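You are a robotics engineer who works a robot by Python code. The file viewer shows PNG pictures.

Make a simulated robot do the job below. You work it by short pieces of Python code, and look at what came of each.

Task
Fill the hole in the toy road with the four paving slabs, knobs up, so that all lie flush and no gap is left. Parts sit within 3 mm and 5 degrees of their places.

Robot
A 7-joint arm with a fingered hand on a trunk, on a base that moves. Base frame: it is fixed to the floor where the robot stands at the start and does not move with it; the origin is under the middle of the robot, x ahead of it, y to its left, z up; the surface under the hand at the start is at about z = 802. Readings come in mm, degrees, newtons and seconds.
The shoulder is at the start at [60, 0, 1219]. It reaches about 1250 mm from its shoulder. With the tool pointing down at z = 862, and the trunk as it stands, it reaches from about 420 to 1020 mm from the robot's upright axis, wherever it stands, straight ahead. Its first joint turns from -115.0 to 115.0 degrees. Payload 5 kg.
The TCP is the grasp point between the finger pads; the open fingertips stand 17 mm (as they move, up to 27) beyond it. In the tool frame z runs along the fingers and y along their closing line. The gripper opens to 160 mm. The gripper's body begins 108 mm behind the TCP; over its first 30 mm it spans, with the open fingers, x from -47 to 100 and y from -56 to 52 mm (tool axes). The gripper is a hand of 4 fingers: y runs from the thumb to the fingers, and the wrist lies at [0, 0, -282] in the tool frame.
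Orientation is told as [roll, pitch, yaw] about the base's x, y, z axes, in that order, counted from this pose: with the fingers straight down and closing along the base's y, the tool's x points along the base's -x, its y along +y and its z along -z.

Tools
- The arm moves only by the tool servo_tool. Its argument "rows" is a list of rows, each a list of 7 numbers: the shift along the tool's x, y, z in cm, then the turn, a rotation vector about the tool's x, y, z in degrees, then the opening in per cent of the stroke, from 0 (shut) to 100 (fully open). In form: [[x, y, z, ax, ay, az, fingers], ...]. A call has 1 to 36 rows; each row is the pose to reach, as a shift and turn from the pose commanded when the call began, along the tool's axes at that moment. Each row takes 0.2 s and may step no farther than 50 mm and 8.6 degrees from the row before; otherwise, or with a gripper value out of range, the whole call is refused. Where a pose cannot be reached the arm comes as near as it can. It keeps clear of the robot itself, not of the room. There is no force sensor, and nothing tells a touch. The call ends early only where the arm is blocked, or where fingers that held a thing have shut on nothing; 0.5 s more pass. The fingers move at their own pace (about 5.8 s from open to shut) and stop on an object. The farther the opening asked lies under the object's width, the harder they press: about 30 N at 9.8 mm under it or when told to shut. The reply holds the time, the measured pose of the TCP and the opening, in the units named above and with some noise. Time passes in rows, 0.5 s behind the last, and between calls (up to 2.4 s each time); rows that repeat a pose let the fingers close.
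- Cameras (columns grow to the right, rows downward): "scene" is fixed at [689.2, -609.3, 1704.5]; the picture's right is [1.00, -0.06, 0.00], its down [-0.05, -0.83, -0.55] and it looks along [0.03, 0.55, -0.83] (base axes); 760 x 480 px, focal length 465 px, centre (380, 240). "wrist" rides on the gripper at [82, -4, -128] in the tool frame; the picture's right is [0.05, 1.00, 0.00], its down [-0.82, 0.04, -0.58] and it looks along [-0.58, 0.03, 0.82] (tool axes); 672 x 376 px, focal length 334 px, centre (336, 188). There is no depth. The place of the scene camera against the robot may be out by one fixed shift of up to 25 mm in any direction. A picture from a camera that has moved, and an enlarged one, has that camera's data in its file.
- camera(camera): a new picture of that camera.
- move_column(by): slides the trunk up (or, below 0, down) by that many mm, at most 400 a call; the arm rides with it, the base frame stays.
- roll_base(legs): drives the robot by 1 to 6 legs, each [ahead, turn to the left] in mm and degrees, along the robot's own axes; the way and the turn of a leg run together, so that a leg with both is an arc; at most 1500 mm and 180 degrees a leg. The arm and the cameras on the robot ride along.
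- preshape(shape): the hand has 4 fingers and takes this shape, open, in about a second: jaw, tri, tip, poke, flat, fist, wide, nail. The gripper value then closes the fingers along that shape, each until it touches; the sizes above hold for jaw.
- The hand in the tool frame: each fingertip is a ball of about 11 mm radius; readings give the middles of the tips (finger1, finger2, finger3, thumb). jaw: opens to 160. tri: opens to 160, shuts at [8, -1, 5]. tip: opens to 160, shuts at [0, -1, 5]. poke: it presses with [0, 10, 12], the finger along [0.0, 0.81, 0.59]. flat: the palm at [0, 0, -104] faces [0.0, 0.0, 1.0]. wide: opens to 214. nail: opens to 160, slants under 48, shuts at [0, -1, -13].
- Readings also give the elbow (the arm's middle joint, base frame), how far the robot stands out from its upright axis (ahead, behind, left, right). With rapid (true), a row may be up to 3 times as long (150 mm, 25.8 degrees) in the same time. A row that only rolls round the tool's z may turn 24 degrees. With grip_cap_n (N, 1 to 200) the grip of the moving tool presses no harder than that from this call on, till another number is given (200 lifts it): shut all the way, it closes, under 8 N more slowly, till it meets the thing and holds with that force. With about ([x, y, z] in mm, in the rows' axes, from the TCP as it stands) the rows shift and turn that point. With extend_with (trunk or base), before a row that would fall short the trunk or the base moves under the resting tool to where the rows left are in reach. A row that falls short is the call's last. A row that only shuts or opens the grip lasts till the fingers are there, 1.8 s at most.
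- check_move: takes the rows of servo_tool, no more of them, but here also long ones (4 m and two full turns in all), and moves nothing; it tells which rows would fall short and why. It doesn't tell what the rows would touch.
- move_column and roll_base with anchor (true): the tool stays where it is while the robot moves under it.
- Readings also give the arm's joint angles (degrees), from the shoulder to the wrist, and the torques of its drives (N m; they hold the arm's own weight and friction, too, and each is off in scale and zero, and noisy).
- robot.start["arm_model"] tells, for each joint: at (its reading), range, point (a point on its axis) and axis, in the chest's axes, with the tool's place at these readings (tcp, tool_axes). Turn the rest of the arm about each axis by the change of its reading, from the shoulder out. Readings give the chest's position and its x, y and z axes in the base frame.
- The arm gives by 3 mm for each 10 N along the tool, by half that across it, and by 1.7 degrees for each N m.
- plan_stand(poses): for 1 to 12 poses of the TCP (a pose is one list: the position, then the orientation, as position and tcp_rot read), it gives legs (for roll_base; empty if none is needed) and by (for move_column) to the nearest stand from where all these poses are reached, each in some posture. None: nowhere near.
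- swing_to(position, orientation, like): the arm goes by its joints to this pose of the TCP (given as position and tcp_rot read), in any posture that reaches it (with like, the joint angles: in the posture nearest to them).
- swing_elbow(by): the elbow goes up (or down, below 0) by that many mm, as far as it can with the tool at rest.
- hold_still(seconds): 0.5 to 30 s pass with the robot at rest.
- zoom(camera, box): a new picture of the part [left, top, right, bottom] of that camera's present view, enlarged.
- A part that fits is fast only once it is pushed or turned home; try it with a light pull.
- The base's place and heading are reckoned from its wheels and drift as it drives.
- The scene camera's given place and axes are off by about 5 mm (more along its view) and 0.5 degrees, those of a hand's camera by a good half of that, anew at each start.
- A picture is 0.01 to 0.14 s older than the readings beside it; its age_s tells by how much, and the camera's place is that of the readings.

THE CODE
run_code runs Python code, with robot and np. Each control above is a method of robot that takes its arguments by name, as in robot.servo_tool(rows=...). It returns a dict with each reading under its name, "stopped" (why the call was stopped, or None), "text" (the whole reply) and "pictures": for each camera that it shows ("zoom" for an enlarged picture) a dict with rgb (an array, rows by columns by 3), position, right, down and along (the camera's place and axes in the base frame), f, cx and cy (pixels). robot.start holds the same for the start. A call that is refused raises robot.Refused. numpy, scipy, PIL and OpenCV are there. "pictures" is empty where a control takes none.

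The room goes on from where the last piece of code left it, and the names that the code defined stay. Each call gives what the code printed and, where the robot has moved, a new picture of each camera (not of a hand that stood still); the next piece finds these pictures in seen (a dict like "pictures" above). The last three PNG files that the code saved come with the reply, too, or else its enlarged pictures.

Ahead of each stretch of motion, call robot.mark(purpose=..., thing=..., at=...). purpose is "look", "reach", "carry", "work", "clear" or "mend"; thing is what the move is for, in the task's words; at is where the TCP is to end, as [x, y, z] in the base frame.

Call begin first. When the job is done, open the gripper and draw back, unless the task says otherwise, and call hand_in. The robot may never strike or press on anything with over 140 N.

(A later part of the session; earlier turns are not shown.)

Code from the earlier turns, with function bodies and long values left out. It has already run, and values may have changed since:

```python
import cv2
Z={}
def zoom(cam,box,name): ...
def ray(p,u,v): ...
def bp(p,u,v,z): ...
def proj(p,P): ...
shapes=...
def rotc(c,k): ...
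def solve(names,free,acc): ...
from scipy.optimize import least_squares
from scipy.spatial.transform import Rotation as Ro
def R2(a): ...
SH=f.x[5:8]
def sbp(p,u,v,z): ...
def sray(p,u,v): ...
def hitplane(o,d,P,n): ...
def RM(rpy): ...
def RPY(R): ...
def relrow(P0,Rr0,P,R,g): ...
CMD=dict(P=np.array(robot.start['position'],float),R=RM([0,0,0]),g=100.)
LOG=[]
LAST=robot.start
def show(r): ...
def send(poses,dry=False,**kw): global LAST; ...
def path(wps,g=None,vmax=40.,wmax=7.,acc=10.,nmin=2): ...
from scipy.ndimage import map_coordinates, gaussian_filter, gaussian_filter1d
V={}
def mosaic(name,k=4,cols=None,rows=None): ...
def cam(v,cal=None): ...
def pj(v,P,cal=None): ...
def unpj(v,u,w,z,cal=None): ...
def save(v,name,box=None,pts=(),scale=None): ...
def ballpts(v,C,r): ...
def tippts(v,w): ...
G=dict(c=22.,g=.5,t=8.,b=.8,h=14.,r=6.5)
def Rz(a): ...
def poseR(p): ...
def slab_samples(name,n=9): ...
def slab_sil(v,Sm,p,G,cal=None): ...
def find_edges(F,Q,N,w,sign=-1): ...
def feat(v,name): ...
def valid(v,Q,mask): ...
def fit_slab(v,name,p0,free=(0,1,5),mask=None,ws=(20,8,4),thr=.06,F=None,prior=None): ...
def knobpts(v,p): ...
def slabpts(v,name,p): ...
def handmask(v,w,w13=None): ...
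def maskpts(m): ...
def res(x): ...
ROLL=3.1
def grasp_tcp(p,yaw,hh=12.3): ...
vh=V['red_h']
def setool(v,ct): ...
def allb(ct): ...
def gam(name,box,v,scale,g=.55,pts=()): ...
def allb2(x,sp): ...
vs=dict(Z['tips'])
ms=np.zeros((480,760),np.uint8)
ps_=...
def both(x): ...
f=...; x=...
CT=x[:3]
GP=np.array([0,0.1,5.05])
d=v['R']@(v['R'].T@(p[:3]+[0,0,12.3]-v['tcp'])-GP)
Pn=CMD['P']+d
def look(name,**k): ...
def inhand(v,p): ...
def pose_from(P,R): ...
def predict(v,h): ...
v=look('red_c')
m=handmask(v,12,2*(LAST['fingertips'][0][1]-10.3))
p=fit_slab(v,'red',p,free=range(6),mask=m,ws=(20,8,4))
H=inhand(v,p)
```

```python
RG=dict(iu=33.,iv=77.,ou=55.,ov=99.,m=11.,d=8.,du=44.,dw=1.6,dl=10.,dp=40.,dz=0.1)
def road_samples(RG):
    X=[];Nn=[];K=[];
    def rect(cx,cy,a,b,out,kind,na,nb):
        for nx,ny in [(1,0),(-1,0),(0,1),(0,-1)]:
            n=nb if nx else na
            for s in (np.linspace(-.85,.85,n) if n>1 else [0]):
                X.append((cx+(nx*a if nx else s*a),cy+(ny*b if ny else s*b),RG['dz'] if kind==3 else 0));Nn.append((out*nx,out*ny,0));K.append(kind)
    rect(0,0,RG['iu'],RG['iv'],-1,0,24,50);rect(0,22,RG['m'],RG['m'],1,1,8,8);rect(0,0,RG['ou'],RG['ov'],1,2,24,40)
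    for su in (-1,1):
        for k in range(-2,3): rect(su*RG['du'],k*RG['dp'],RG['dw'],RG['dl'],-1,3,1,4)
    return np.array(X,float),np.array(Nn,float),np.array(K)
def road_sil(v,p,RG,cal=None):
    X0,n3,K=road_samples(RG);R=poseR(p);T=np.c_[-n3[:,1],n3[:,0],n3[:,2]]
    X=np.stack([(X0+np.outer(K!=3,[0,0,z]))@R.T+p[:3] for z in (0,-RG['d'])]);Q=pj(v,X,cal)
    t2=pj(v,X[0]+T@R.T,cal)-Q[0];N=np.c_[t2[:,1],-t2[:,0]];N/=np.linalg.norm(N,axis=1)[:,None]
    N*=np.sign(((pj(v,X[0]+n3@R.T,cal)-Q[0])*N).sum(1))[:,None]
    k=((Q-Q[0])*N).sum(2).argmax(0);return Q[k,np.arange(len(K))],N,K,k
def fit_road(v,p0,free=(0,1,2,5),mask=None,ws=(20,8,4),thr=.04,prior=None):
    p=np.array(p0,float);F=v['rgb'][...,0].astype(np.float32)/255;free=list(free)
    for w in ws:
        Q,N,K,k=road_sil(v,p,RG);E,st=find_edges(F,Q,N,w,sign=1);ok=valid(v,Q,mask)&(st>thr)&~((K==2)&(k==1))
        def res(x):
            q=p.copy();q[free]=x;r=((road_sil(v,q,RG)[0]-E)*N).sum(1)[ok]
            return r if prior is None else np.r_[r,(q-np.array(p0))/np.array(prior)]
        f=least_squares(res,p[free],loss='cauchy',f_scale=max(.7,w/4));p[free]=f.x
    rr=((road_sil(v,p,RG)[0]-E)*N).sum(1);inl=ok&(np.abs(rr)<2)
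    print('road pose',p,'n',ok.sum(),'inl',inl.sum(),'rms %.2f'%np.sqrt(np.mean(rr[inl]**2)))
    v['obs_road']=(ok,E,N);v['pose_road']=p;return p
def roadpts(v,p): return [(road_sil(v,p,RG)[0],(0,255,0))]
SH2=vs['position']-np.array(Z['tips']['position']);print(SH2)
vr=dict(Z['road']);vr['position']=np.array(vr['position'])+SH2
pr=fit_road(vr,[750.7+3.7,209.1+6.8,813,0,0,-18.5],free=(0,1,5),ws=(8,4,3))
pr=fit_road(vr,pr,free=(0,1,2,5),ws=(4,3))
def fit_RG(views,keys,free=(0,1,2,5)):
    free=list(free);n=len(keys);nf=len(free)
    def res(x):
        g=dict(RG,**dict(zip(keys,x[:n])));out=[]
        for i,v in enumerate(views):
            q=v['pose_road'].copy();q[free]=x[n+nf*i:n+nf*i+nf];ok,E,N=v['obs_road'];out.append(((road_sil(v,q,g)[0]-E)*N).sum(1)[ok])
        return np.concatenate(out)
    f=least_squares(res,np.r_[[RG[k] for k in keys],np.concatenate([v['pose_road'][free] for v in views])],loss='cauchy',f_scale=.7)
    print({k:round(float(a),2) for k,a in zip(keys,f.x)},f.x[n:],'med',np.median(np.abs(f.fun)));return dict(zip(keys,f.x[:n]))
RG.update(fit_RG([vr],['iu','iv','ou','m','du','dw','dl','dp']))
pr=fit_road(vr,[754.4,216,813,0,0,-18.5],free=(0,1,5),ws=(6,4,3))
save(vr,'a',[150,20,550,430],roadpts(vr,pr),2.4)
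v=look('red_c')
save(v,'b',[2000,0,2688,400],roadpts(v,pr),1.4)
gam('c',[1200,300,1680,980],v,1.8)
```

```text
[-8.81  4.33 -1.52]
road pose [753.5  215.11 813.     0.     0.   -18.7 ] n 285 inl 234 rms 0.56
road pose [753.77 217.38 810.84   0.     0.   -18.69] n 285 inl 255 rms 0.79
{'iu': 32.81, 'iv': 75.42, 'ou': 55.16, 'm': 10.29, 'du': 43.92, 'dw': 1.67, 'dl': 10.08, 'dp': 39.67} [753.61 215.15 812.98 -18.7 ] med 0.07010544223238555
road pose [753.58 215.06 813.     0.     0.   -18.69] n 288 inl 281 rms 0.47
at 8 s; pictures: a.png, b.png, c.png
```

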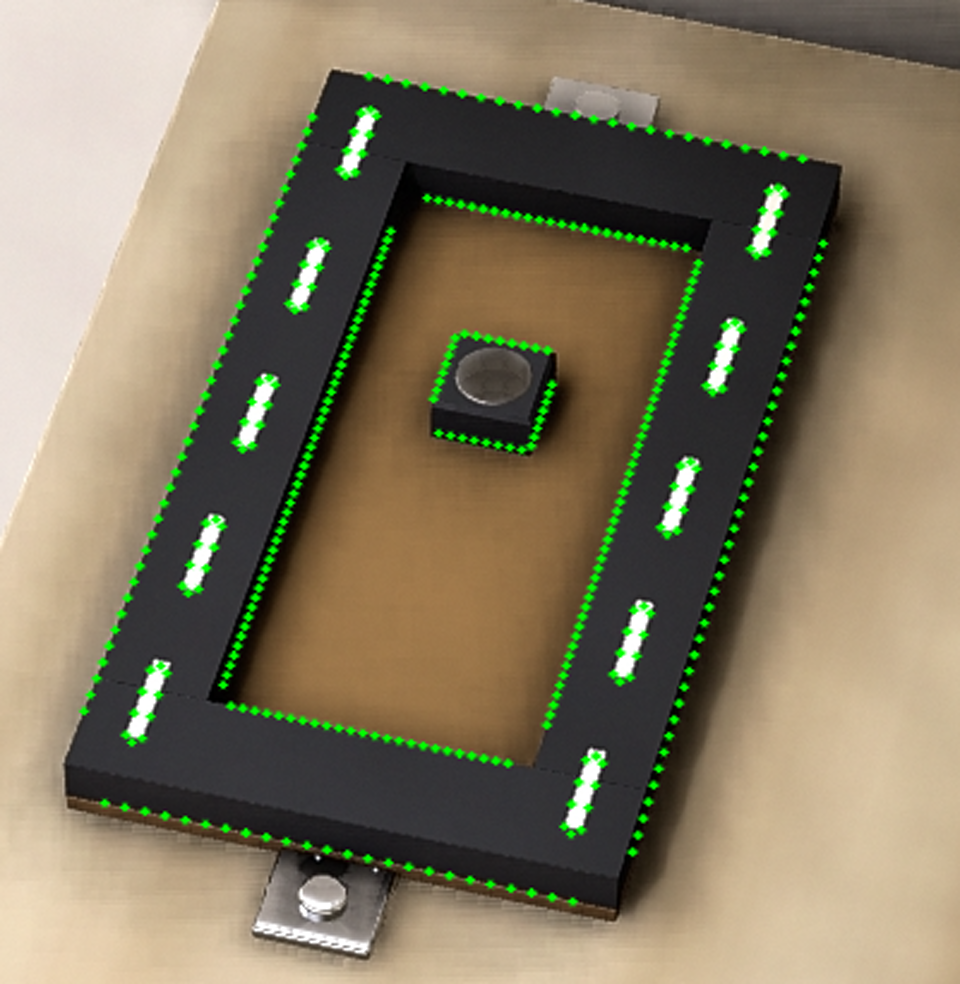

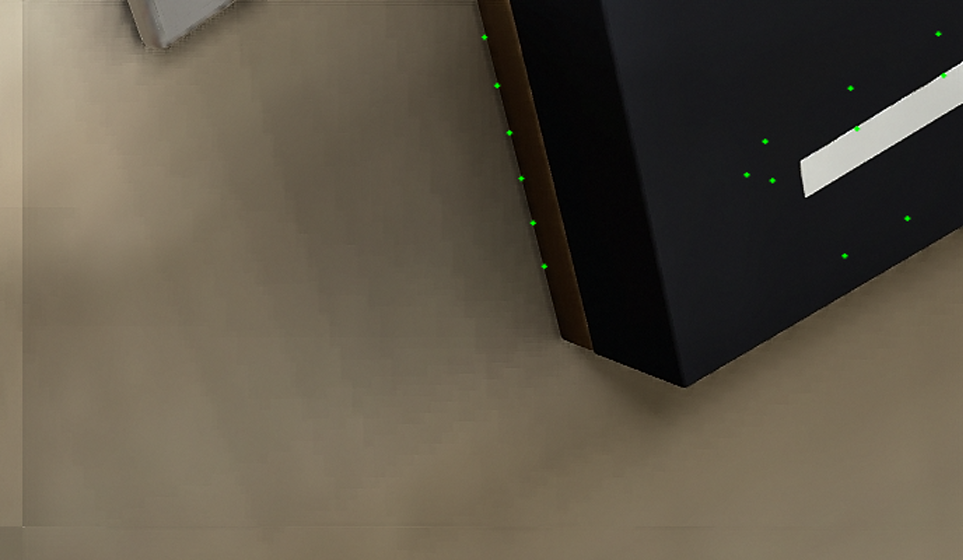

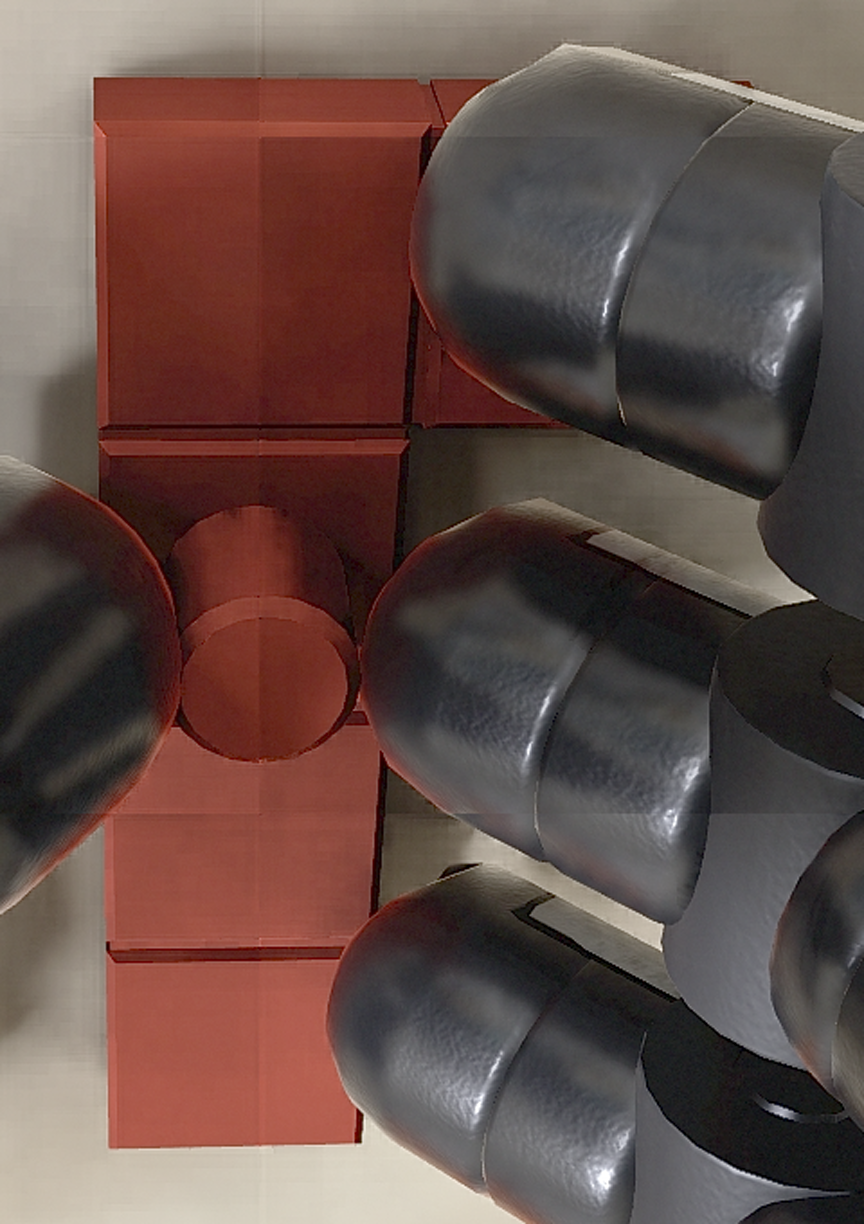

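```python
G.update(r=6.1,bk=.9,bb=.8,h=14.2)
def slab_sil(v,Sm,p,G,cal=None):
    R=poseR(p);n3=np.c_[Sm[:,2:],np.zeros(len(Sm))];T=np.c_[-Sm[:,3],Sm[:,2],np.zeros(len(Sm))]
    base=np.c_[Sm[:,:2]*G['c'],np.zeros(len(Sm))]-n3*G['g']
    prof=[(-G['b'],0),(0,-G['b']),(0,-G['t']+G['bb']),(-G['bb'],-G['t'])]
    X=np.stack([(base+n3*o+[0,0,z])@R.T+p[:3] for o,z in prof]);Q=pj(v,X,cal)
    t2=pj(v,X[0]+T@R.T,cal)-Q[0];N=np.c_[t2[:,1],-t2[:,0]];N/=np.linalg.norm(N,axis=1)[:,None]
    N*=np.sign(((pj(v,X[0]+n3@R.T,cal)-Q[0])*N).sum(1))[:,None]
    k=((Q-Q[0])*N).sum(2).argmax(0);return Q[k,np.arange(len(Sm))],N
def inner_model(name,G):
    cs=shapes[name];X=[];Nn=[];K=[]
    for (x,y) in cs:
        for nx,ny in [(1,0),(-1,0),(0,1),(0,-1)]:
            ext=(x+nx,y+ny) not in cs
            for s in np.linspace(-.36,.36,6):
                b=np.array([x+nx*.5-ny*s,y+ny*.5+nx*s])*G['c'];n=np.array([nx,ny])
                X.append([*(b-n*(G['g']+G['b'])),0]);Nn.append([nx,ny,0]);K.append(0 if ext else 1)
                if ext: X.append([*(b-n*G['g']),-G['b']]);Nn.append([nx,ny,0]);K.append(2)
    for a in np.linspace(0,2*np.pi,28,endpoint=False):
        c,s=np.cos(a),np.sin(a)
        for r,z,k in [(G['r']-G['bk'],G['h'],3),(G['r'],G['h']-G['bk'],4),(G['r'],0,5)]: X.append([r*c,r*s,z]);Nn.append([c,s,0]);K.append(k)
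    return np.array(X),np.array(Nn,float),np.array(K)
def inner_sel(v,name,p):
    X,n3,K=inner_model(name,G);R=poseR(p);Xw=X@R.T+p[:3];o,_=cam(v);D=(o-Xw)@R;D/=np.linalg.norm(D,axis=1)[:,None];face=(D*n3).sum(1)
    Q=pj(v,Xw);t2=pj(v,Xw+.1*np.c_[-n3[:,1],n3[:,0],n3[:,2]]@R.T)-Q;N=np.c_[t2[:,1],-t2[:,0]];N/=np.linalg.norm(N,axis=1)[:,None]
    hull=cv2.convexHull(Q[K>=3].astype(np.float32));hid=np.array([cv2.pointPolygonTest(hull,(float(a),float(b)),True)>-6 for a,b in Q])
    ok=np.where(K<=1,(face>-.25)&~hid,np.where(K==2,(face>.2)&~hid,np.where(K==3,face>-.2,face>.15)))
    return X,Q,N,ok
def fit_slab2(v,name,p0,free=range(6),mask=None,prior=(5,5,5,5,5,5),its=3,thr=.06):
    p=np.array(p0,float);Sm=slab_samples(name);F=feat(v,name);I=(v['rgb'].astype(np.float32)/255)**.6;free=list(free)
    for it in range(its):
        Q,N=slab_sil(v,Sm,p,G);E,st=find_edges(F,Q,N,4);ok=valid(v,Q,mask)&(st>thr)
        X,Qi,Ni,oki=inner_sel(v,name,p);Ei,sti=find_edges(I,Qi,Ni,3);oki&=valid(v,Qi,mask)&(sti>.025)&(np.abs(((Ei-Qi)*Ni).sum(1))<2.6)
        def res(x):
            q=p.copy();q[free]=x
            return np.r_[((slab_sil(v,Sm[ok],q,G)[0]-E[ok])*N[ok]).sum(1),((pj(v,X[oki]@poseR(q).T+q[:3])-Ei[oki])*Ni[oki]).sum(1),(q-np.array(p0))/np.array(prior)*.5]
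        f=least_squares(res,p[free],loss='cauchy',f_scale=.6);p[free]=f.x
    rr=f.fun[:-6];inl=np.abs(rr)<1.5;sd=np.sqrt(np.diag(np.linalg.inv(f.jac.T@f.jac)))*.5
    print(name,'pose',p,'n',ok.sum(),oki.sum(),'inl',inl.sum(),'rms %.2f'%np.sqrt(np.mean(rr[inl]**2)),'sd',sd)
    v['o2_'+name]=(Sm[ok],E[ok],N[ok],oki,Ei,Ni);v['pose_'+name]=p;return p
def usedpts(v,name):
    Sm,E,N,oki,Ei,Ni=v['o2_'+name];p=v['pose_'+name]
    return [(slab_sil(v,Sm,p,G)[0],(0,255,255)),(inner_sel(v,name,p)[1][oki],(255,255,255))]
def fit_G(views,name,keys):
    n=len(keys);fr=[0,1,2,5]
    def res(x):
        g=dict(G,**dict(zip(keys,x[:n])));X=inner_model(name,g)[0];out=[]
        for i,v in enumerate(views):
            q=v['pose_'+name].copy();q[fr]=x[n+4*i:n+4*i+4];Sm,E,N,oki,Ei,Ni=v['o2_'+name]
            out+=[((slab_sil(v,Sm,q,g)[0]-E)*N).sum(1),((pj(v,X[oki]@poseR(q).T+q[:3])-Ei[oki])*Ni[oki]).sum(1)]
        return np.concatenate(out)
    f=least_squares(res,np.r_[[G[k] for k in keys],np.concatenate([v['pose_'+name][fr] for v in views])],loss='cauchy',f_scale=.6)
    print({k:round(float(a),2) for k,a in zip(keys,f.x)},f.x[n:],'med',np.median(np.abs(f.fun)));return dict(zip(keys,f.x[:n]))
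def handmask(v,w,w13=None):
    m=np.zeros(v['rgb'].shape[:2],np.uint8);w13=w if w13 is None else w13;chs=[]
    for x,ww in [(30,w13),(0,w),(-30,w13)]: chs.append([((x,11+ww/2,6),11.8),((x,30+ww/2,-12),14),((x,46+ww/3,-45),16),((x,45,-95),16)])
    chs.append([((0,-13-w/2,4),14),((0,-33-w/2,-13),18),((0,-54-w/3,-45),20),((0,-45,-95),19)])
    for ch in chs:
        for (a,ra),(b,rb) in zip(ch,ch[1:]):
            q=np.concatenate([ballpts(v,v['tcp']+v['R']@np.array(c,float),r_) for c,r_ in [(a,ra),(b,rb)]]);cv2.fillConvexPoly(m,cv2.convexHull(q.astype(np.int32)),1)
    return m
vg=V['red_g'];vc=V['red_c']
vc['pose_red']=fit_slab(vc,'red',vg['pose_red'],free=(0,1,5),mask=handmask(vc,12),ws=(20,8,4))
for it in range(3):
    for vv,w in ((vh,24),(vg,24),(vc,12)): fit_slab2(vv,'red',vv['pose_red'],free=(0,1,2,5),mask=handmask(vv,w),its=2)
    G.update(fit_G([vh,vg,vc],'red',['g','t','b','h','r','bk']))
for vv,w in ((vh,24),(vg,24),(vc,12)): fit_slab2(vv,'red',vv['pose_red'],mask=handmask(vv,w));print(inhand(vv,vv['pose_red'])[0])
gam('c',[1200,300,1680,980],vc,1.8,pts=usedpts(vc,'red')+maskpts(handmask(vc,12)))
```

```text
red pose [696.16   0.16 810.03   0.     0.    32.75] n 51 inl 34 rms 0.50
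red pose [695.65   1.78 810.46   0.     0.    31.31] n 95 114 inl 182 rms 0.55 sd [0.02 0.02 0.07 0.02]
red pose [695.4    0.82 810.08   0.     0.    31.26] n 88 104 inl 150 rms 0.60 sd [0.02 0.03 0.06 0.02]
red pose [696.     0.41 810.82   0.     0.    32.75] n 50 60 inl 85 rms 0.49 sd [0.02 0.03 0.07 0.03]
{'g': 0.42, 't': 9.69, 'b': 0.72, 'h': 14.04, 'r': 6.43, 'bk': 0.99} [696.1    1.22 809.29  31.29 696.06  -0.   808.89  31.24 696.64  -0.42 809.62  32.76] med 0.15521289186344434
red pose [696.09   1.22 809.3    0.     0.    31.28] n 95 125 inl 206 rms 0.23 sd [0.02 0.02 0.06 0.02]
red pose [696.06  -0.01 808.88   0.     0.    31.24] n 89 108 inl 181 rms 0.35 sd [0.02 0.02 0.06 0.02]
red pose [696.63  -0.42 809.64   0.     0.    32.76] n 49 69 inl 105 rms 0.23 sd [0.02 0.02 0.05 0.02]
{'g': 0.42, 't': 9.68, 'b': 0.72, 'h': 14.07, 'r': 6.43, 'bk': 1.0} [696.09   1.22 809.31  31.28 696.06  -0.   808.88  31.24 696.63  -0.41 809.64  32.76] med 0.1588908270917562
red pose [696.09   1.22 809.31   0.     0.    31.29] n 95 123 inl 203 rms 0.19 sd [0.02 0.02 0.06 0.02]
red pose [696.06  -0.   808.89   0.     0.    31.24] n 89 110 inl 180 rms 0.36 sd [0.02 0.02 0.06 0.02]
red pose [696.63  -0.41 809.64   0.     0.    32.76] n 49 71 inl 105 rms 0.24 sd [0.02 0.02 0.05 0.02]
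{'g': 0.43, 't': 9.69, 'b': 0.71, 'h': 14.05, 'r': 6.42, 'bk': 0.99} [696.09   1.22 809.31  31.29 696.06  -0.01 808.89  31.24 696.63  -0.41 809.64  32.76] med 0.156079478482452
red pose [696.09   1.23 809.32   0.01   0.04  31.29] n 95 124 inl 205 rms 0.22 sd [0.02 0.02 0.07 0.05 0.06 0.02]
[ 3.24  7.16 66.97]
red pose [696.06   0.01 808.91  -0.07   0.24  31.25] n 89 110 inl 179 rms 0.29 sd [0.02 0.03 0.06 0.05 0.05 0.02]
[-2.15  0.04 18.97]
red pose [696.63  -0.43 809.61  -0.14   0.2   32.76] n 49 72 inl 105 rms 0.20 sd [0.02 0.03 0.07 0.06 0.07 0.02]
[-1.49 -0.86 18.8 ]
at 8 s; pictures: c.png
```

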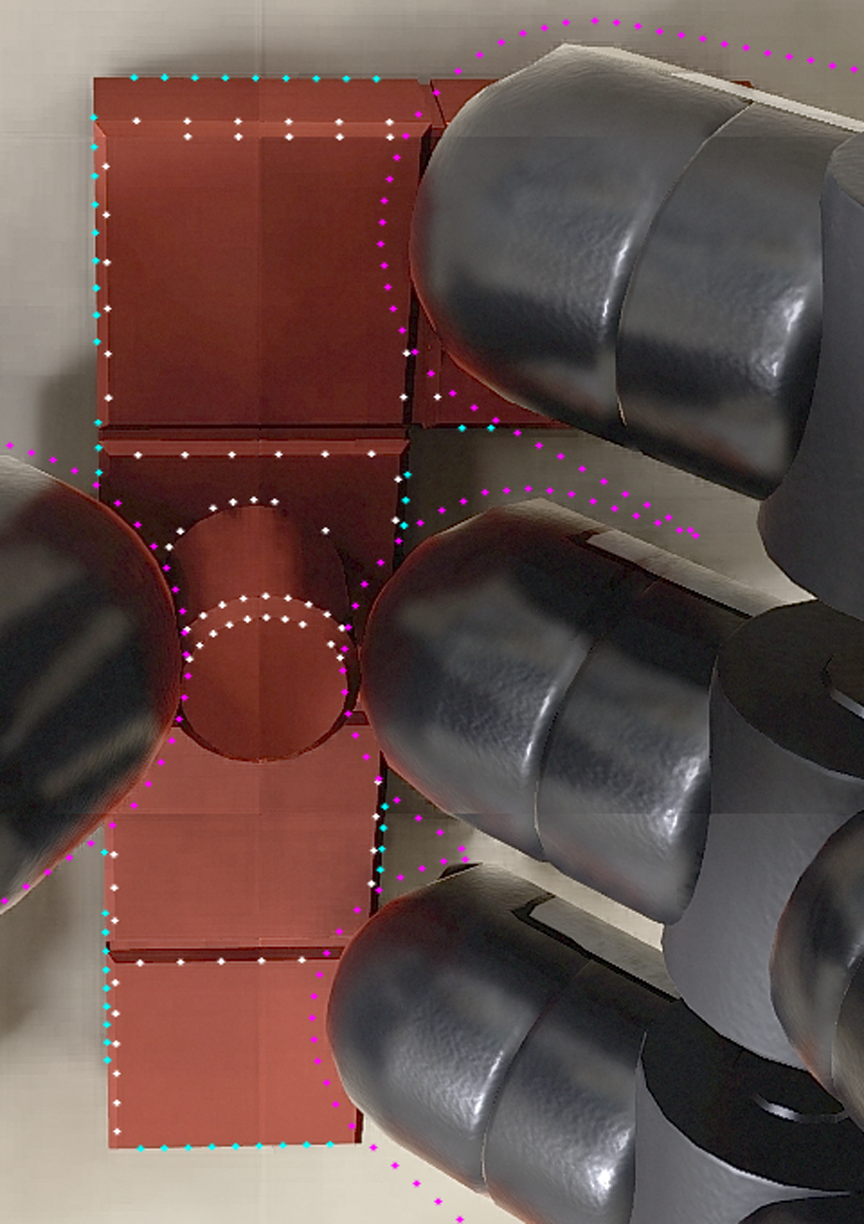

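```python
G.update(t=9.,bb=.1)
SOL=dict(yellow=(90,(0,-66)),blue=(270,(22,44)),grey=(90,(0,-22)),red=(0,(-22,44)))
def goal(name,pr,dz=0,bias=(0,0)):
    a,uv=SOL[name];R=poseR(pr);return pr[:3]+R@np.array([uv[0]+bias[0],uv[1]+bias[1],dz]),R@Rz(a)
def tcp_for(h,P,R):
    Rt=R@h[1].T;return P-Rt@h[0],Rt
H=inhand(vc,vc['pose_red']*[1,1,1,0,0,1])
PR=np.array([756,217,812.5,0,0,-18.7])
T,Rt=tcp_for(H,*goal('red',PR,20));e=RPY(Rt);print(T,e)
robot.mark(purpose='carry',thing='red paving slab',at=(T-[0,0,20]).tolist())
P=CMD['P']
r=send(path([[P[0],P[1],P[2]+14,ROLL,0,-58.7],[P[0]+12,P[1]+55,872,ROLL,0,-70],[T[0]-8,T[1]-35,870,ROLL,0,e[2]+5],[*T,ROLL,0,e[2]]],vmax=26,acc=5))
v=look('red_p1');m=handmask(v,12)
p=fit_slab(v,'red',predict(v,H),free=range(6),mask=m,ws=(12,6,4),prior=(1,1,.3,1,1,2));p=fit_slab2(v,'red',p,mask=m);H=inhand(v,p);print(H[0])
gam('a',[700,0,2100,1300],v,.75,pts=usedpts(v,'red')+maskpts(m)+roadpts(v,PR))
```

```text
[749.6  267.23 851.32] [   3.25   -0.08 -110.28]
t 11.9 stopped None pos [750.1, 267.8, 851.1] rot [3.0, -0.2, -110.3] grip 0.0
 cmd [749.6  267.23 851.32] [   3.1     0.   -110.28] tips [[30.6, 5.0, 6.2], [0.6, 9.3, 7.7], [-30.4, 5.2, 6.3], [-0.4, -12.3, 3.9]]
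 q [-27.4, 53.6, -7.7, 91.1, 7.3, 33.7, 37.1] tau [-0.25, -47.19, -4.17, -6.85, -0.3, -0.21, -0.15] elbow [441.9, 190.8, 1481.5] chest [0.5, -1.1, 1219.2]
red pose [748.13 265.37 831.82  -0.09   0.22 -18.99] n 12 inl 12 rms 0.17
red pose [748.24 265.53 832.46  -0.11   0.8  -18.96] n 12 30 inl 34 rms 0.71 sd [0.05 0.13 0.23 0.16 0.16 0.05]
[-1.31 -0.68 18.17]
at 12 s; pictures: scene, wrist, a.png
```

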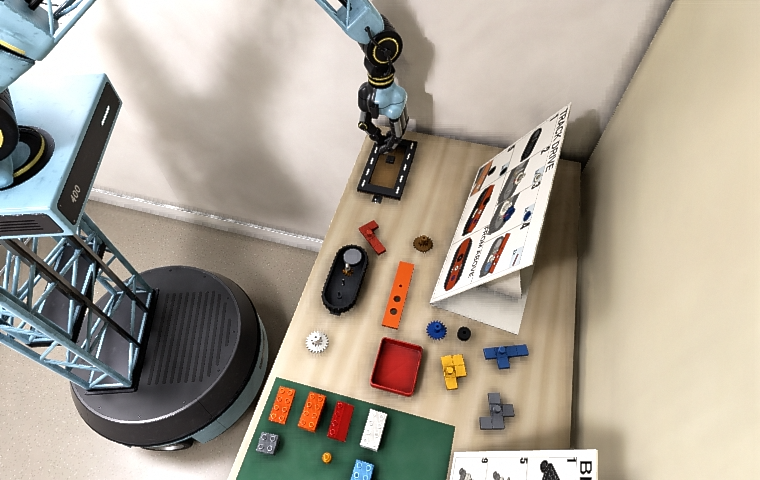

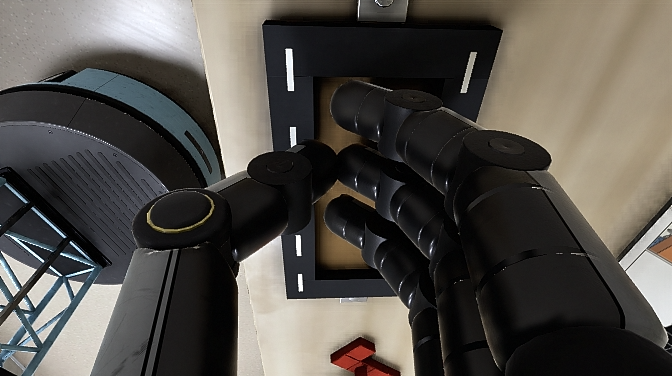

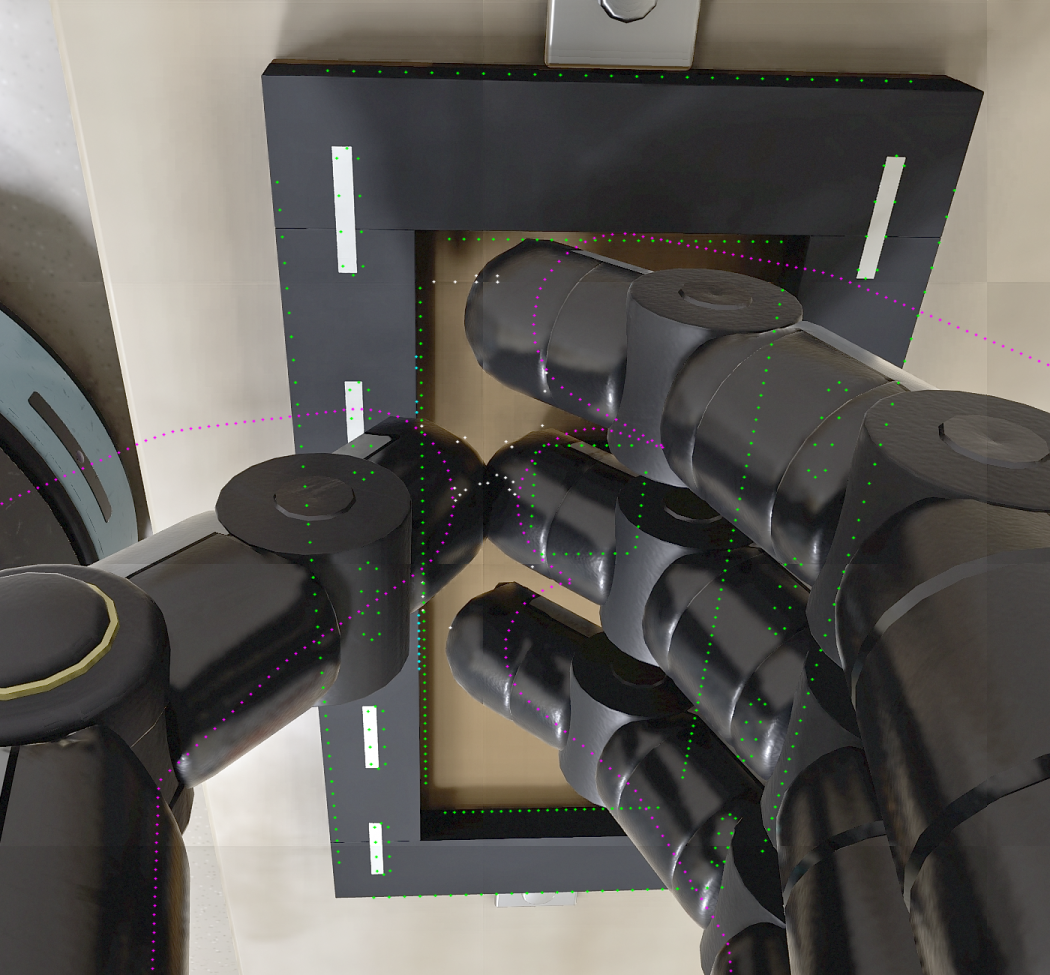

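```python
print(LOG[-2][1]['text']);print(LOG[-1][1]['text'])
m=handmask(v,-3,-12)
RG.update(iu=33,iv=77,ou=55,m=11,du=44,dw=1.5,dl=9.9,dp=39.6,d=9)
PR=fit_road(v,PR,free=(0,1,2,5),mask=m,ws=(20,10,5));PR=fit_road(v,PR,free=range(6),mask=m,ws=(8,4))
print(fit_RG([v],['iu','iv','du','dw','dl','dp','d'],free=range(6)))
gam('a',[900,0,2100,1300],v,.8,pts=roadpts(v,PR))
zoom('scene',[335,205,415,260],'red2')
v2=dict(Z['red2']);v2['position']=np.array(v2['position'])+SH2
print('before');fit_slab(vs,'red',ps_,free=(0,1,5),mask=ms,ws=(10,5,3))
print('after');p2=fit_slab(v2,'red',ps_,free=(0,1,5),ws=(30,15,8,3))
save(v2,'b',None,slabpts(v2,'red',p2))
```

```text
clock: 8.1
position: [696.1, 0.5, 827.6]
tcp_rot: [3.3, 0.1, -58.7]
grip_width: 10.0
shape: jaw
fingertips: [[29.7, 16.3, 5.9], [-0.2, 16.0, 5.9], [-29.5, 15.0, 5.9], [-0.2, -18.1, 4.8]]
joint angles: [7.6, 49.1, 8.6, 108.4, -13.5, 20.6, -20.8]
joint torques: [0.1, -39.21, 0.47, -2.75, -0.27, 0.09, -0.25]
elbow: [461.2, -50.1, 1514.9]
joints allow a turn about the tool's z of: [260.0, -190.0]
trunk travel left (down, up): [-574.0, 416.0]
robot x, y, heading: [1.9, -0.4, -0.0]
stands out: [774.0, 310.0, 350.0, 350.0]
chest position: [0.3, -1.3, 1219.2]
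chest axes: [[1.0, 0.0, 0.0], [0.0, 1.0, 0.0], [0.0, 0.0, 1.0]]
clock: 11.9
position: [750.1, 267.8, 851.1]
tcp_rot: [3.0, -0.2, -110.3]
grip_width: 0.0
shape: jaw
fingertips: [[30.6, 5.0, 6.2], [0.6, 9.3, 7.7], [-30.4, 5.2, 6.3], [-0.4, -12.3, 3.9]]
joint angles: [-27.4, 53.6, -7.7, 91.1, 7.3, 33.7, 37.1]
joint torques: [-0.25, -47.19, -4.17, -6.85, -0.3, -0.21, -0.15]
elbow: [441.9, 190.8, 1481.5]
joints allow a turn about the tool's z of: [170.0, -260.0]
trunk travel left (down, up): [-574.0, 416.0]
robot x, y, heading: [1.9, -0.4, -0.0]
stands out: [818.0, 310.0, 376.0, 350.0]
chest position: [0.5, -1.1, 1219.2]
chest axes: [[1.0, 0.0, -0.0002], [0.0, 1.0, -0.0001], [0.0002, 0.0001, 1.0]]
road pose [754.73 217.11 812.36   0.     0.   -19.01] n 99 inl 75 rms 0.77
road pose [754.93 217.68 813.65   0.49  -0.2  -18.95] n 102 inl 92 rms 0.89
{'iu': 84.45, 'iv': 76.29, 'du': 43.73, 'dw': 1.53, 'dl': 9.88, 'dp': 39.49, 'd': 25.08} [755.13 218.46 814.13   0.46  -0.1  -19.  ] med 0.08861807390019458
{'iu': np.float64(84.45097018941864), 'iv': np.float64(76.29185181113313), 'du': np.float64(43.72958310192327), 'dw': np.float64(1.5266060201781904), 'dl': np.float64(9.87992643225746), 'dp': np.float64(39.492014339818134), 'd': np.float64(25.083372606660504)}
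red2 (480, 760, 3) {'position': array([ 689.2, -609.3, 1704.5]), 'right': array([ 1.  , -0.06,  0.  ]), 'down': array([-0.05, -0.83, -0.55]), 'along': array([ 0.03,  0.55, -0.83]), 'f': 4055.7, 'cx': 423.6, 'cy': 305.5, 'age_s': 0.125}
before
red pose [695.95   0.34 810.03   0.     0.    31.63] n 59 inl 58 rms 0.60
after
red pose [695.09  -0.19 810.03   0.     0.    29.54] n 97 inl 87 rms 0.72
at 12 s; pictures: a.png, red2.png, b.png
```

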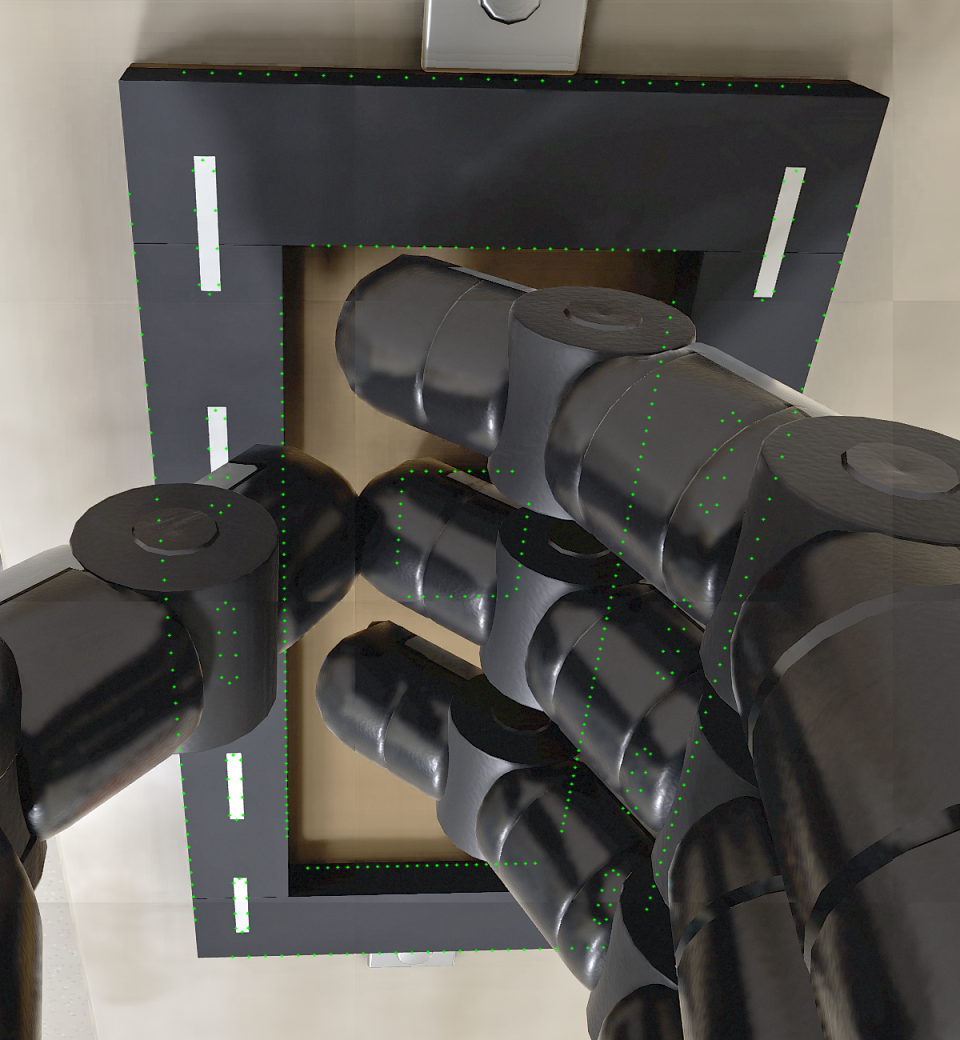

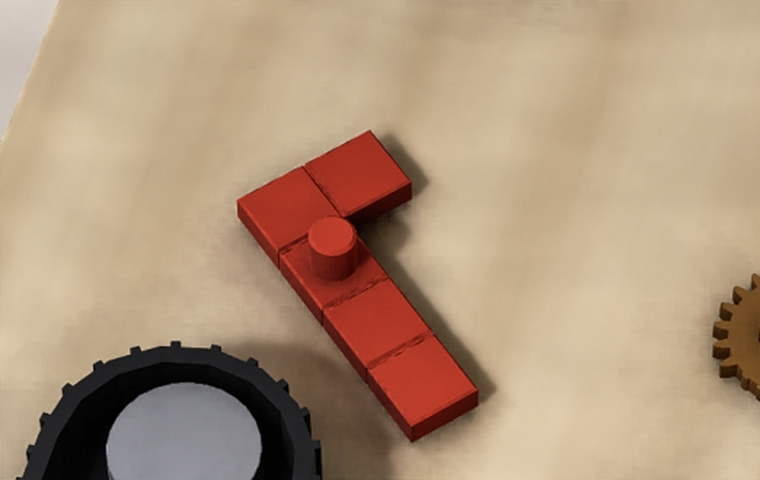

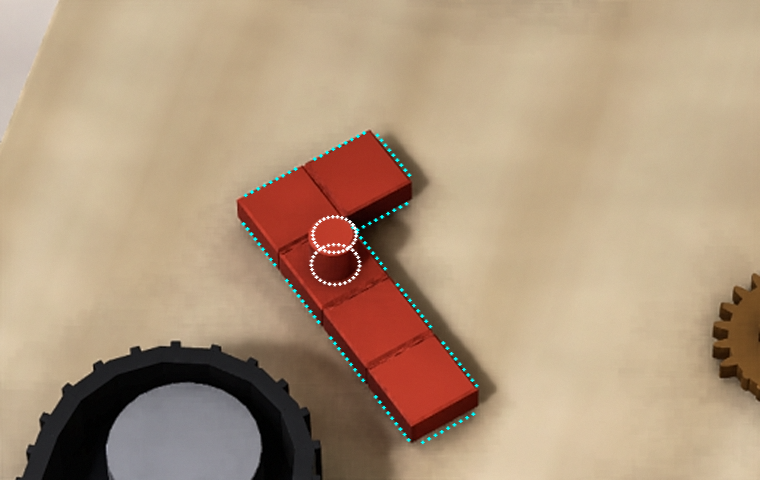

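```python
pg=vg['pose_red']*[1,1,1,0,0,1]
for it in range(3):
    ps_=fit_slab(vs,'red',pg,free=(0,1,5),mask=ms,ws=(10,5,3));vs['position']=vs['position']+np.r_[pg[:2]-ps_[:2],0]
SH2=vs['position']-np.array(Z['tips']['position'])
v=vg;x=np.array([82.5,-4.6,-128.3,10.9])
for w in (8,5,4):
    Qs,Ns=both(x);Es=[find_edges((vv['rgb'].astype(np.float32)/255)**.5,Q,N,w)[0] for vv,Q,N in zip((vs,vh),Qs,Ns)]
    sels=[Ns[0]@np.array([-.7,.7])>.45,Ns[1]@np.array([-.95,.3])>.25]
    f=least_squares(lambda x:np.concatenate([((Q-E)*N).sum(1)[s] for Q,E,N,s in zip(both(x)[0],Es,Ns,sels)]),x,loss='soft_l1');x=f.x
print(x,f.fun.std());CT=x[:3]
for vv in V.values(): setool(vv,CT)
for vv in (vh,vg,vc): print(vv['tcp'],vv['cmd']['P'],inhand(vv,vv['pose_red'])[0])
v2['position']=np.array(Z['red2']['position'])+SH2
p2=fit_slab(v2,'red',pg+[-1,-.5,0,0,0,-2],free=(0,1,5),ws=(10,5,3))
for c,r_ in LOG: print(np.array(r_['position'])-c['P'])
```

```text
red pose [695.94   1.12 808.91  -0.     0.    31.67] n 59 inl 58 rms 0.56
red pose [696.06   0.01 808.91  -0.     0.    31.68] n 59 inl 58 rms 0.56
red pose [696.06   0.01 808.91  -0.     0.    31.68] n 59 inl 58 rms 0.56
[  82.84   -4.75 -129.     10.85] 1.6404184478007062
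[692.16  -5.49 875.48] [691.5  -6.5 875. ] [ 3.72  7.11 66.13]
[694.36   0.98 827.01] [694.37   0.89 827.35] [-1.67 -0.01 18.13]
[696.     0.41 827.6 ] [695.45   0.16 826.87] [-1.02 -0.91 17.96]
red pose [695.19  -0.51 808.91   0.     0.    29.54] n 98 inl 93 rms 0.81
[1.3 0.9 0.9]
[ 0.63 -0.49  0.55]
[0.65 0.34 0.73]
[ 0.5   0.57 -0.22]
at 12 s; pictures: none, as the robot has not moved
```

```python
p2[2]=809.2
T=grasp_tcp(p2,-60.5,hh=11.3);print(T)
robot.mark(purpose='mend',thing='red paving slab',at=T.tolist())
Tc=T-[.5,.2,.4];P=CMD['P']
r=send(path([[P[0]-10,P[1]-45,866,ROLL,0,-103],[Tc[0]+10,Tc[1]+50,872,ROLL,0,-66],[Tc[0],Tc[1],Tc[2]+18,ROLL,0,-60.5],[*Tc,ROLL,0,-60.5]],g=22/1.6,vmax=30,acc=6))
v=look('red_g2');m=handmask(v,22)
p=fit_slab(v,'red',p2,free=(0,1,5),mask=m,ws=(25,8,4));p=fit_slab(v,'red',p,free=(0,1,2,5),mask=m,ws=(6,4));p=fit_slab2(v,'red',p,mask=m);print(inhand(v,p)[0])
gam('a',[950,150,1950,1150],v,1,pts=usedpts(v,'red')+tippts(v,22))
```

```text
[694.87  -0.7  825.54]
t 15.3 stopped None pos [691.6, -0.4, 826.2] rot [3.3, -0.1, -60.6] grip 21.5
 cmd [694.37  -0.9  825.14] [  3.1   0.  -60.5] tips [[30.5, 21.6, 5.8], [-0.5, 21.6, 6.7], [-29.7, 20.8, 6.3], [-0.1, -23.5, 4.3]]
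 q [7.0, 49.0, 7.9, 108.7, -12.3, 20.3, -19.9] tau [0.41, -39.5, 0.11, -2.59, -0.25, -0.11, -0.2] elbow [461.4, -48.0, 1514.4] chest [0.3, -1.3, 1219.3]
red pose [696.2   -0.84 809.2    0.     0.    29.08] n 85 inl 62 rms 0.61
red pose [696.41  -1.14 808.2    0.     0.    29.12] n 87 inl 72 rms 0.46
red pose [696.38  -1.11 808.3    0.02  -0.02  29.15] n 87 106 inl 166 rms 0.34 sd [0.02 0.03 0.07 0.05 0.06 0.02]
[-1.3   0.48 17.59]
at 15 s; pictures: scene, wrist, a.png
```

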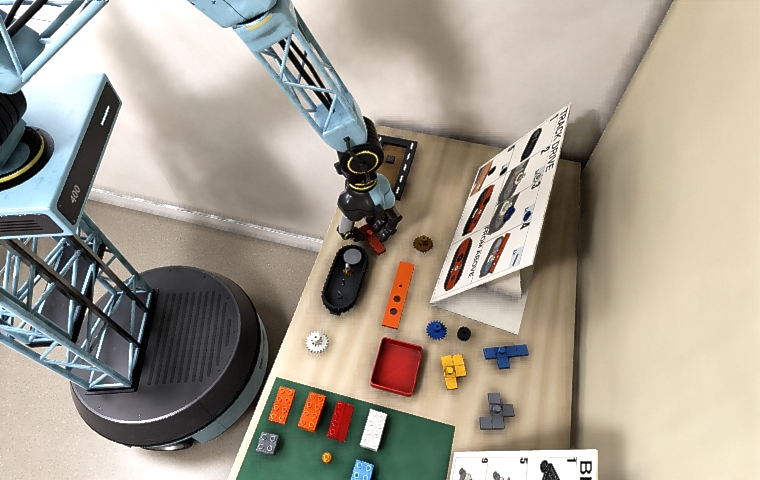

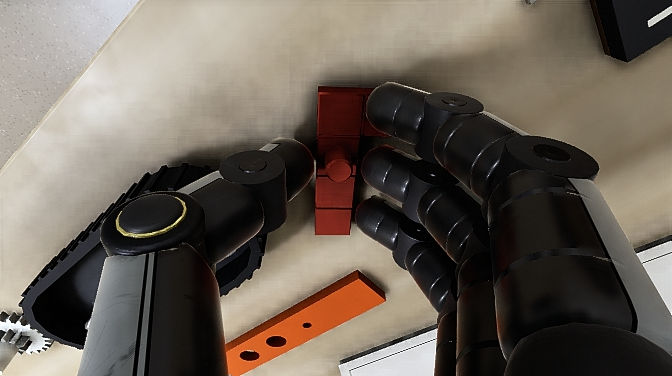

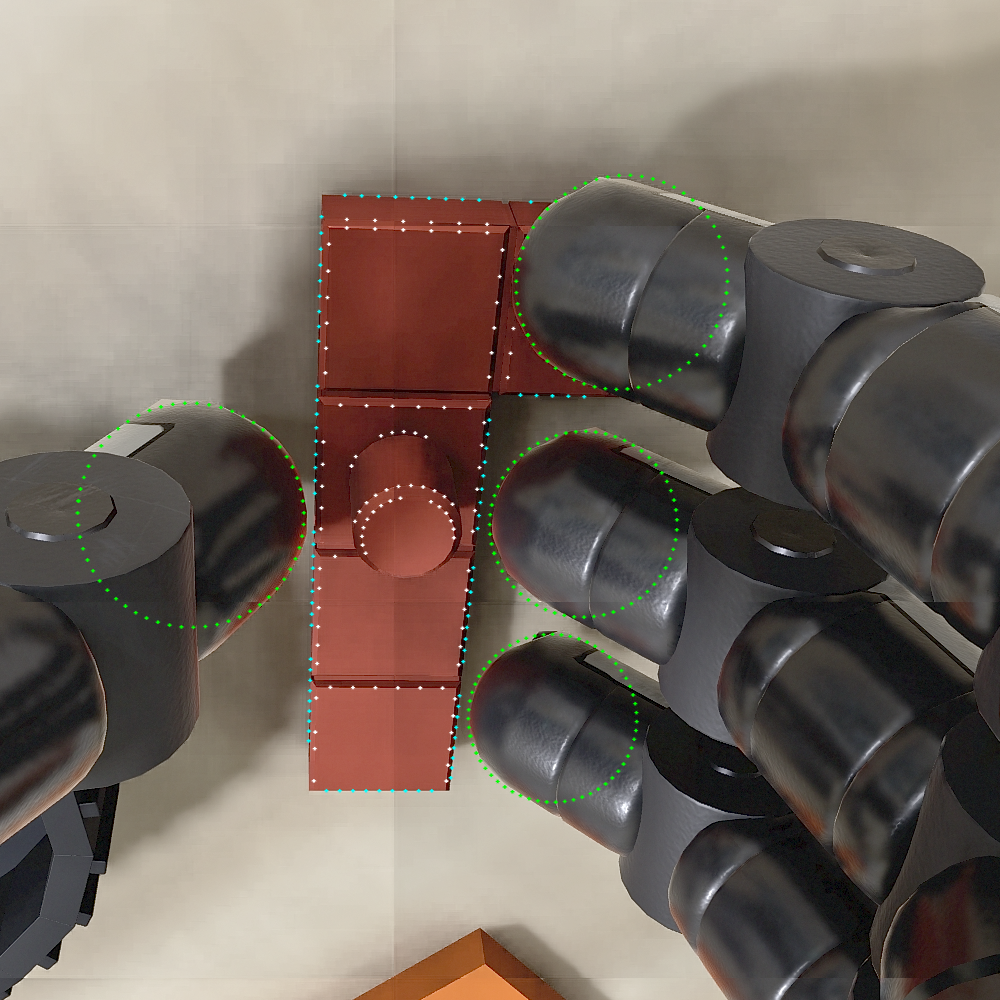

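```python
def reg(va,vb,box,dx0=0):
    a=(va['rgb'].astype(np.float32).mean(2)/255)**.5;b=(vb['rgb'].astype(np.float32).mean(2)/255)**.5
    gm=lambda I:np.sqrt(np.hypot(gaussian_filter(I,1,order=(0,1)),gaussian_filter(I,1,order=(1,0))))
    x0,y0,x1,y1=box;Tm=gm(a[y0:y1,x0:x1]);S_=gm(b[y0-15:y1+15,x0-15+dx0:x1+15+dx0])
    c=cv2.matchTemplate(S_,Tm,cv2.TM_CCOEFF_NORMED);j,i=np.unravel_index(c[1:-1,1:-1].argmax(),(29,29));i+=1;j+=1
    sub=lambda a,b,c:.5*(a-c)/(a-2*b+c)
    return np.array([i-15+dx0+sub(*c[j,i-1:i+2]),j-15+sub(*c[j-1:j+2,i]),c[j,i]])
boxes=dict(f1dip=(1760,380,1900,435),f2dip=(1690,650,1800,720),f3dip=(1610,880,1700,965),f1seam=(1580,390,1650,520),f2seam=(1535,640,1610,755),f3seam=(1500,850,1570,945),thdip=(920,630,1070,705))
for n_,dx in (('red_g',0),('red_g2',-10),('red_c',-48)):
    print(n_,{k:reg(vh,V[n_],b,dx) for k,b in boxes.items()})
zoom('scene',[335,205,415,260],'tips2')
gam('a',[160,100,600,400],Z['tips2'],2.4)
```

```text
red_g {'f1dip': array([0.06, 0.01, 0.93]), 'f2dip': array([ 0.1 , -0.01,  0.85]), 'f3dip': array([ 0.07, -0.03,  0.95]), 'f1seam': array([0.07, 0.6 , 0.91]), 'f2seam': array([0.27, 0.27, 0.87]), 'f3seam': array([0.27, 0.24, 0.88]), 'thdip': array([0.09, 0.  , 0.94])}
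red_g2 {'f1dip': array([-11.35,  -0.09,   0.85]), 'f2dip': array([-8.98, -1.96,  0.81]), 'f3dip': array([-6.67, -1.17,  0.93]), 'f1seam': array([-11.85,   1.45,   0.88]), 'f2seam': array([-7.31, -2.88,  0.82]), 'f3seam': array([-5.77, -0.64,  0.87]), 'thdip': array([-11.21,  -2.69,   0.32])}
red_c {'f1dip': array([-51.52,  -4.19,   0.84]), 'f2dip': array([-53.09,  -4.95,   0.79]), 'f3dip': array([-46.89,  -4.11,   0.91]), 'f1seam': array([-48.88,  -1.37,   0.87]), 'f2seam': array([-50.09,  -2.93,   0.83]), 'f3seam': array([-45.  ,  -2.25,   0.86]), 'thdip': array([-61.34,  -4.27,   0.15])}
tips2 (480, 760, 3) {'position': array([ 689.2, -609.3, 1704.5]), 'right': array([ 1.  , -0.06,  0.  ]), 'down': array([-0.05, -0.83, -0.55]), 'along': array([ 0.03,  0.55, -0.83]), 'f': 4055.7, 'cx': 423.6, 'cy': 305.5, 'age_s': 0.117}
at 15 s; pictures: tips2.png, a.png
```

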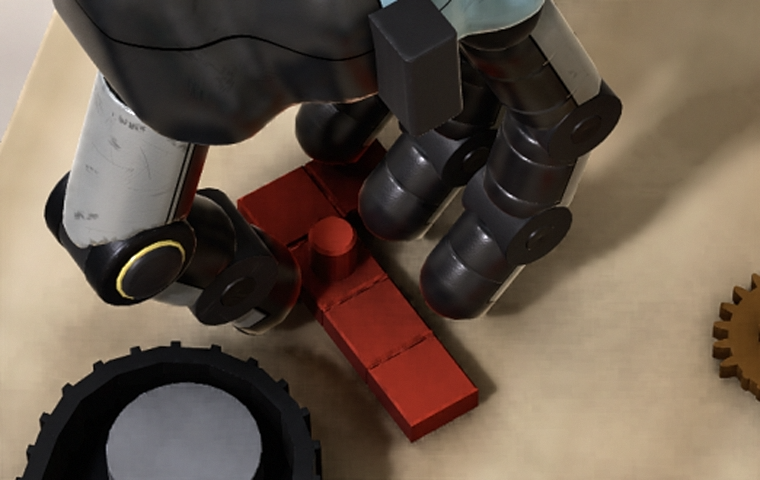

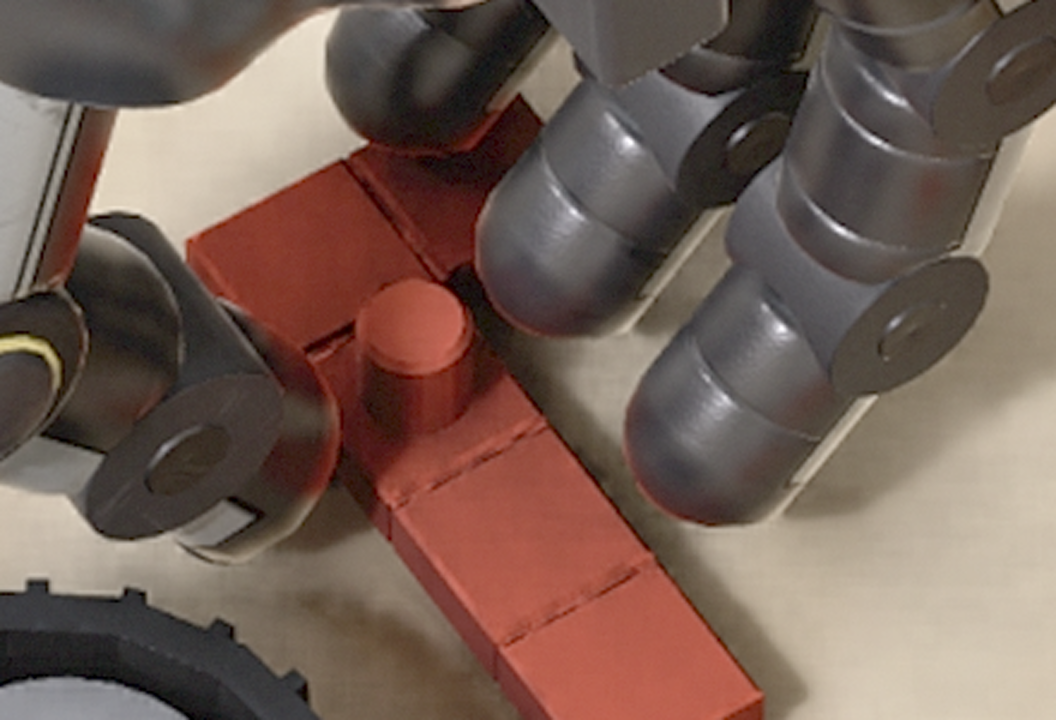

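```python
d=v['R']@np.array([-1.2,0.9,0]);d[2]=0
P=CMD['P'];R=CMD['R']
r=send([(P+d*.3+[0,0,1.2],R,22/1.6),(P+d+[0,0,1.2],R,15/1.6),(P+d+[0,0,.6],R,15/1.6),(P+d,R,15/1.6),(P+d,R,0),(P+d,R,0),(P+d,R,0)],grip_cap_n=5)
v=look('red_c2');m=handmask(v,11,6)
p=fit_slab(v,'red',predict(v,(np.array([0,-.7,17.5]),inhand(V['red_g2'],p)[1])),free=(0,1,5),mask=m,ws=(25,8,4));p=fit_slab2(v,'red',p,mask=m);H=inhand(v,p);print(H[0])
gam('a',[1050,250,1850,1050],v,1.3,pts=usedpts(v,'red'))
```

```text
t 17.0 stopped None pos [696.2, -1.0, 826.7] rot [3.4, 0.1, -60.8] grip 16.6
 cmd [695.74  -1.51 825.14] [  3.1   0.  -60.5] tips [[30.0, 18.3, 5.0], [0.3, 16.7, 5.2], [-29.9, 18.2, 4.9], [-0.4, -18.1, 3.1]]
 q [7.3, 49.1, 8.0, 108.4, -12.3, 20.4, -20.0] tau [-0.54, -38.68, -0.19, -2.4, -0.29, 0.05, -0.15] elbow [463.7, -46.3, 1514.0] chest [0.2, -1.3, 1219.2]
red pose [696.71  -1.83 808.42   0.14   0.05  30.62] n 45 inl 40 rms 0.26
red pose [696.71  -1.79 808.5    0.01   0.11  30.62] n 45 63 inl 97 rms 0.19 sd [0.02 0.03 0.07 0.06 0.07 0.02]
[ 0.33 -0.27 17.44]
at 17 s; pictures: scene, wrist, a.png
```

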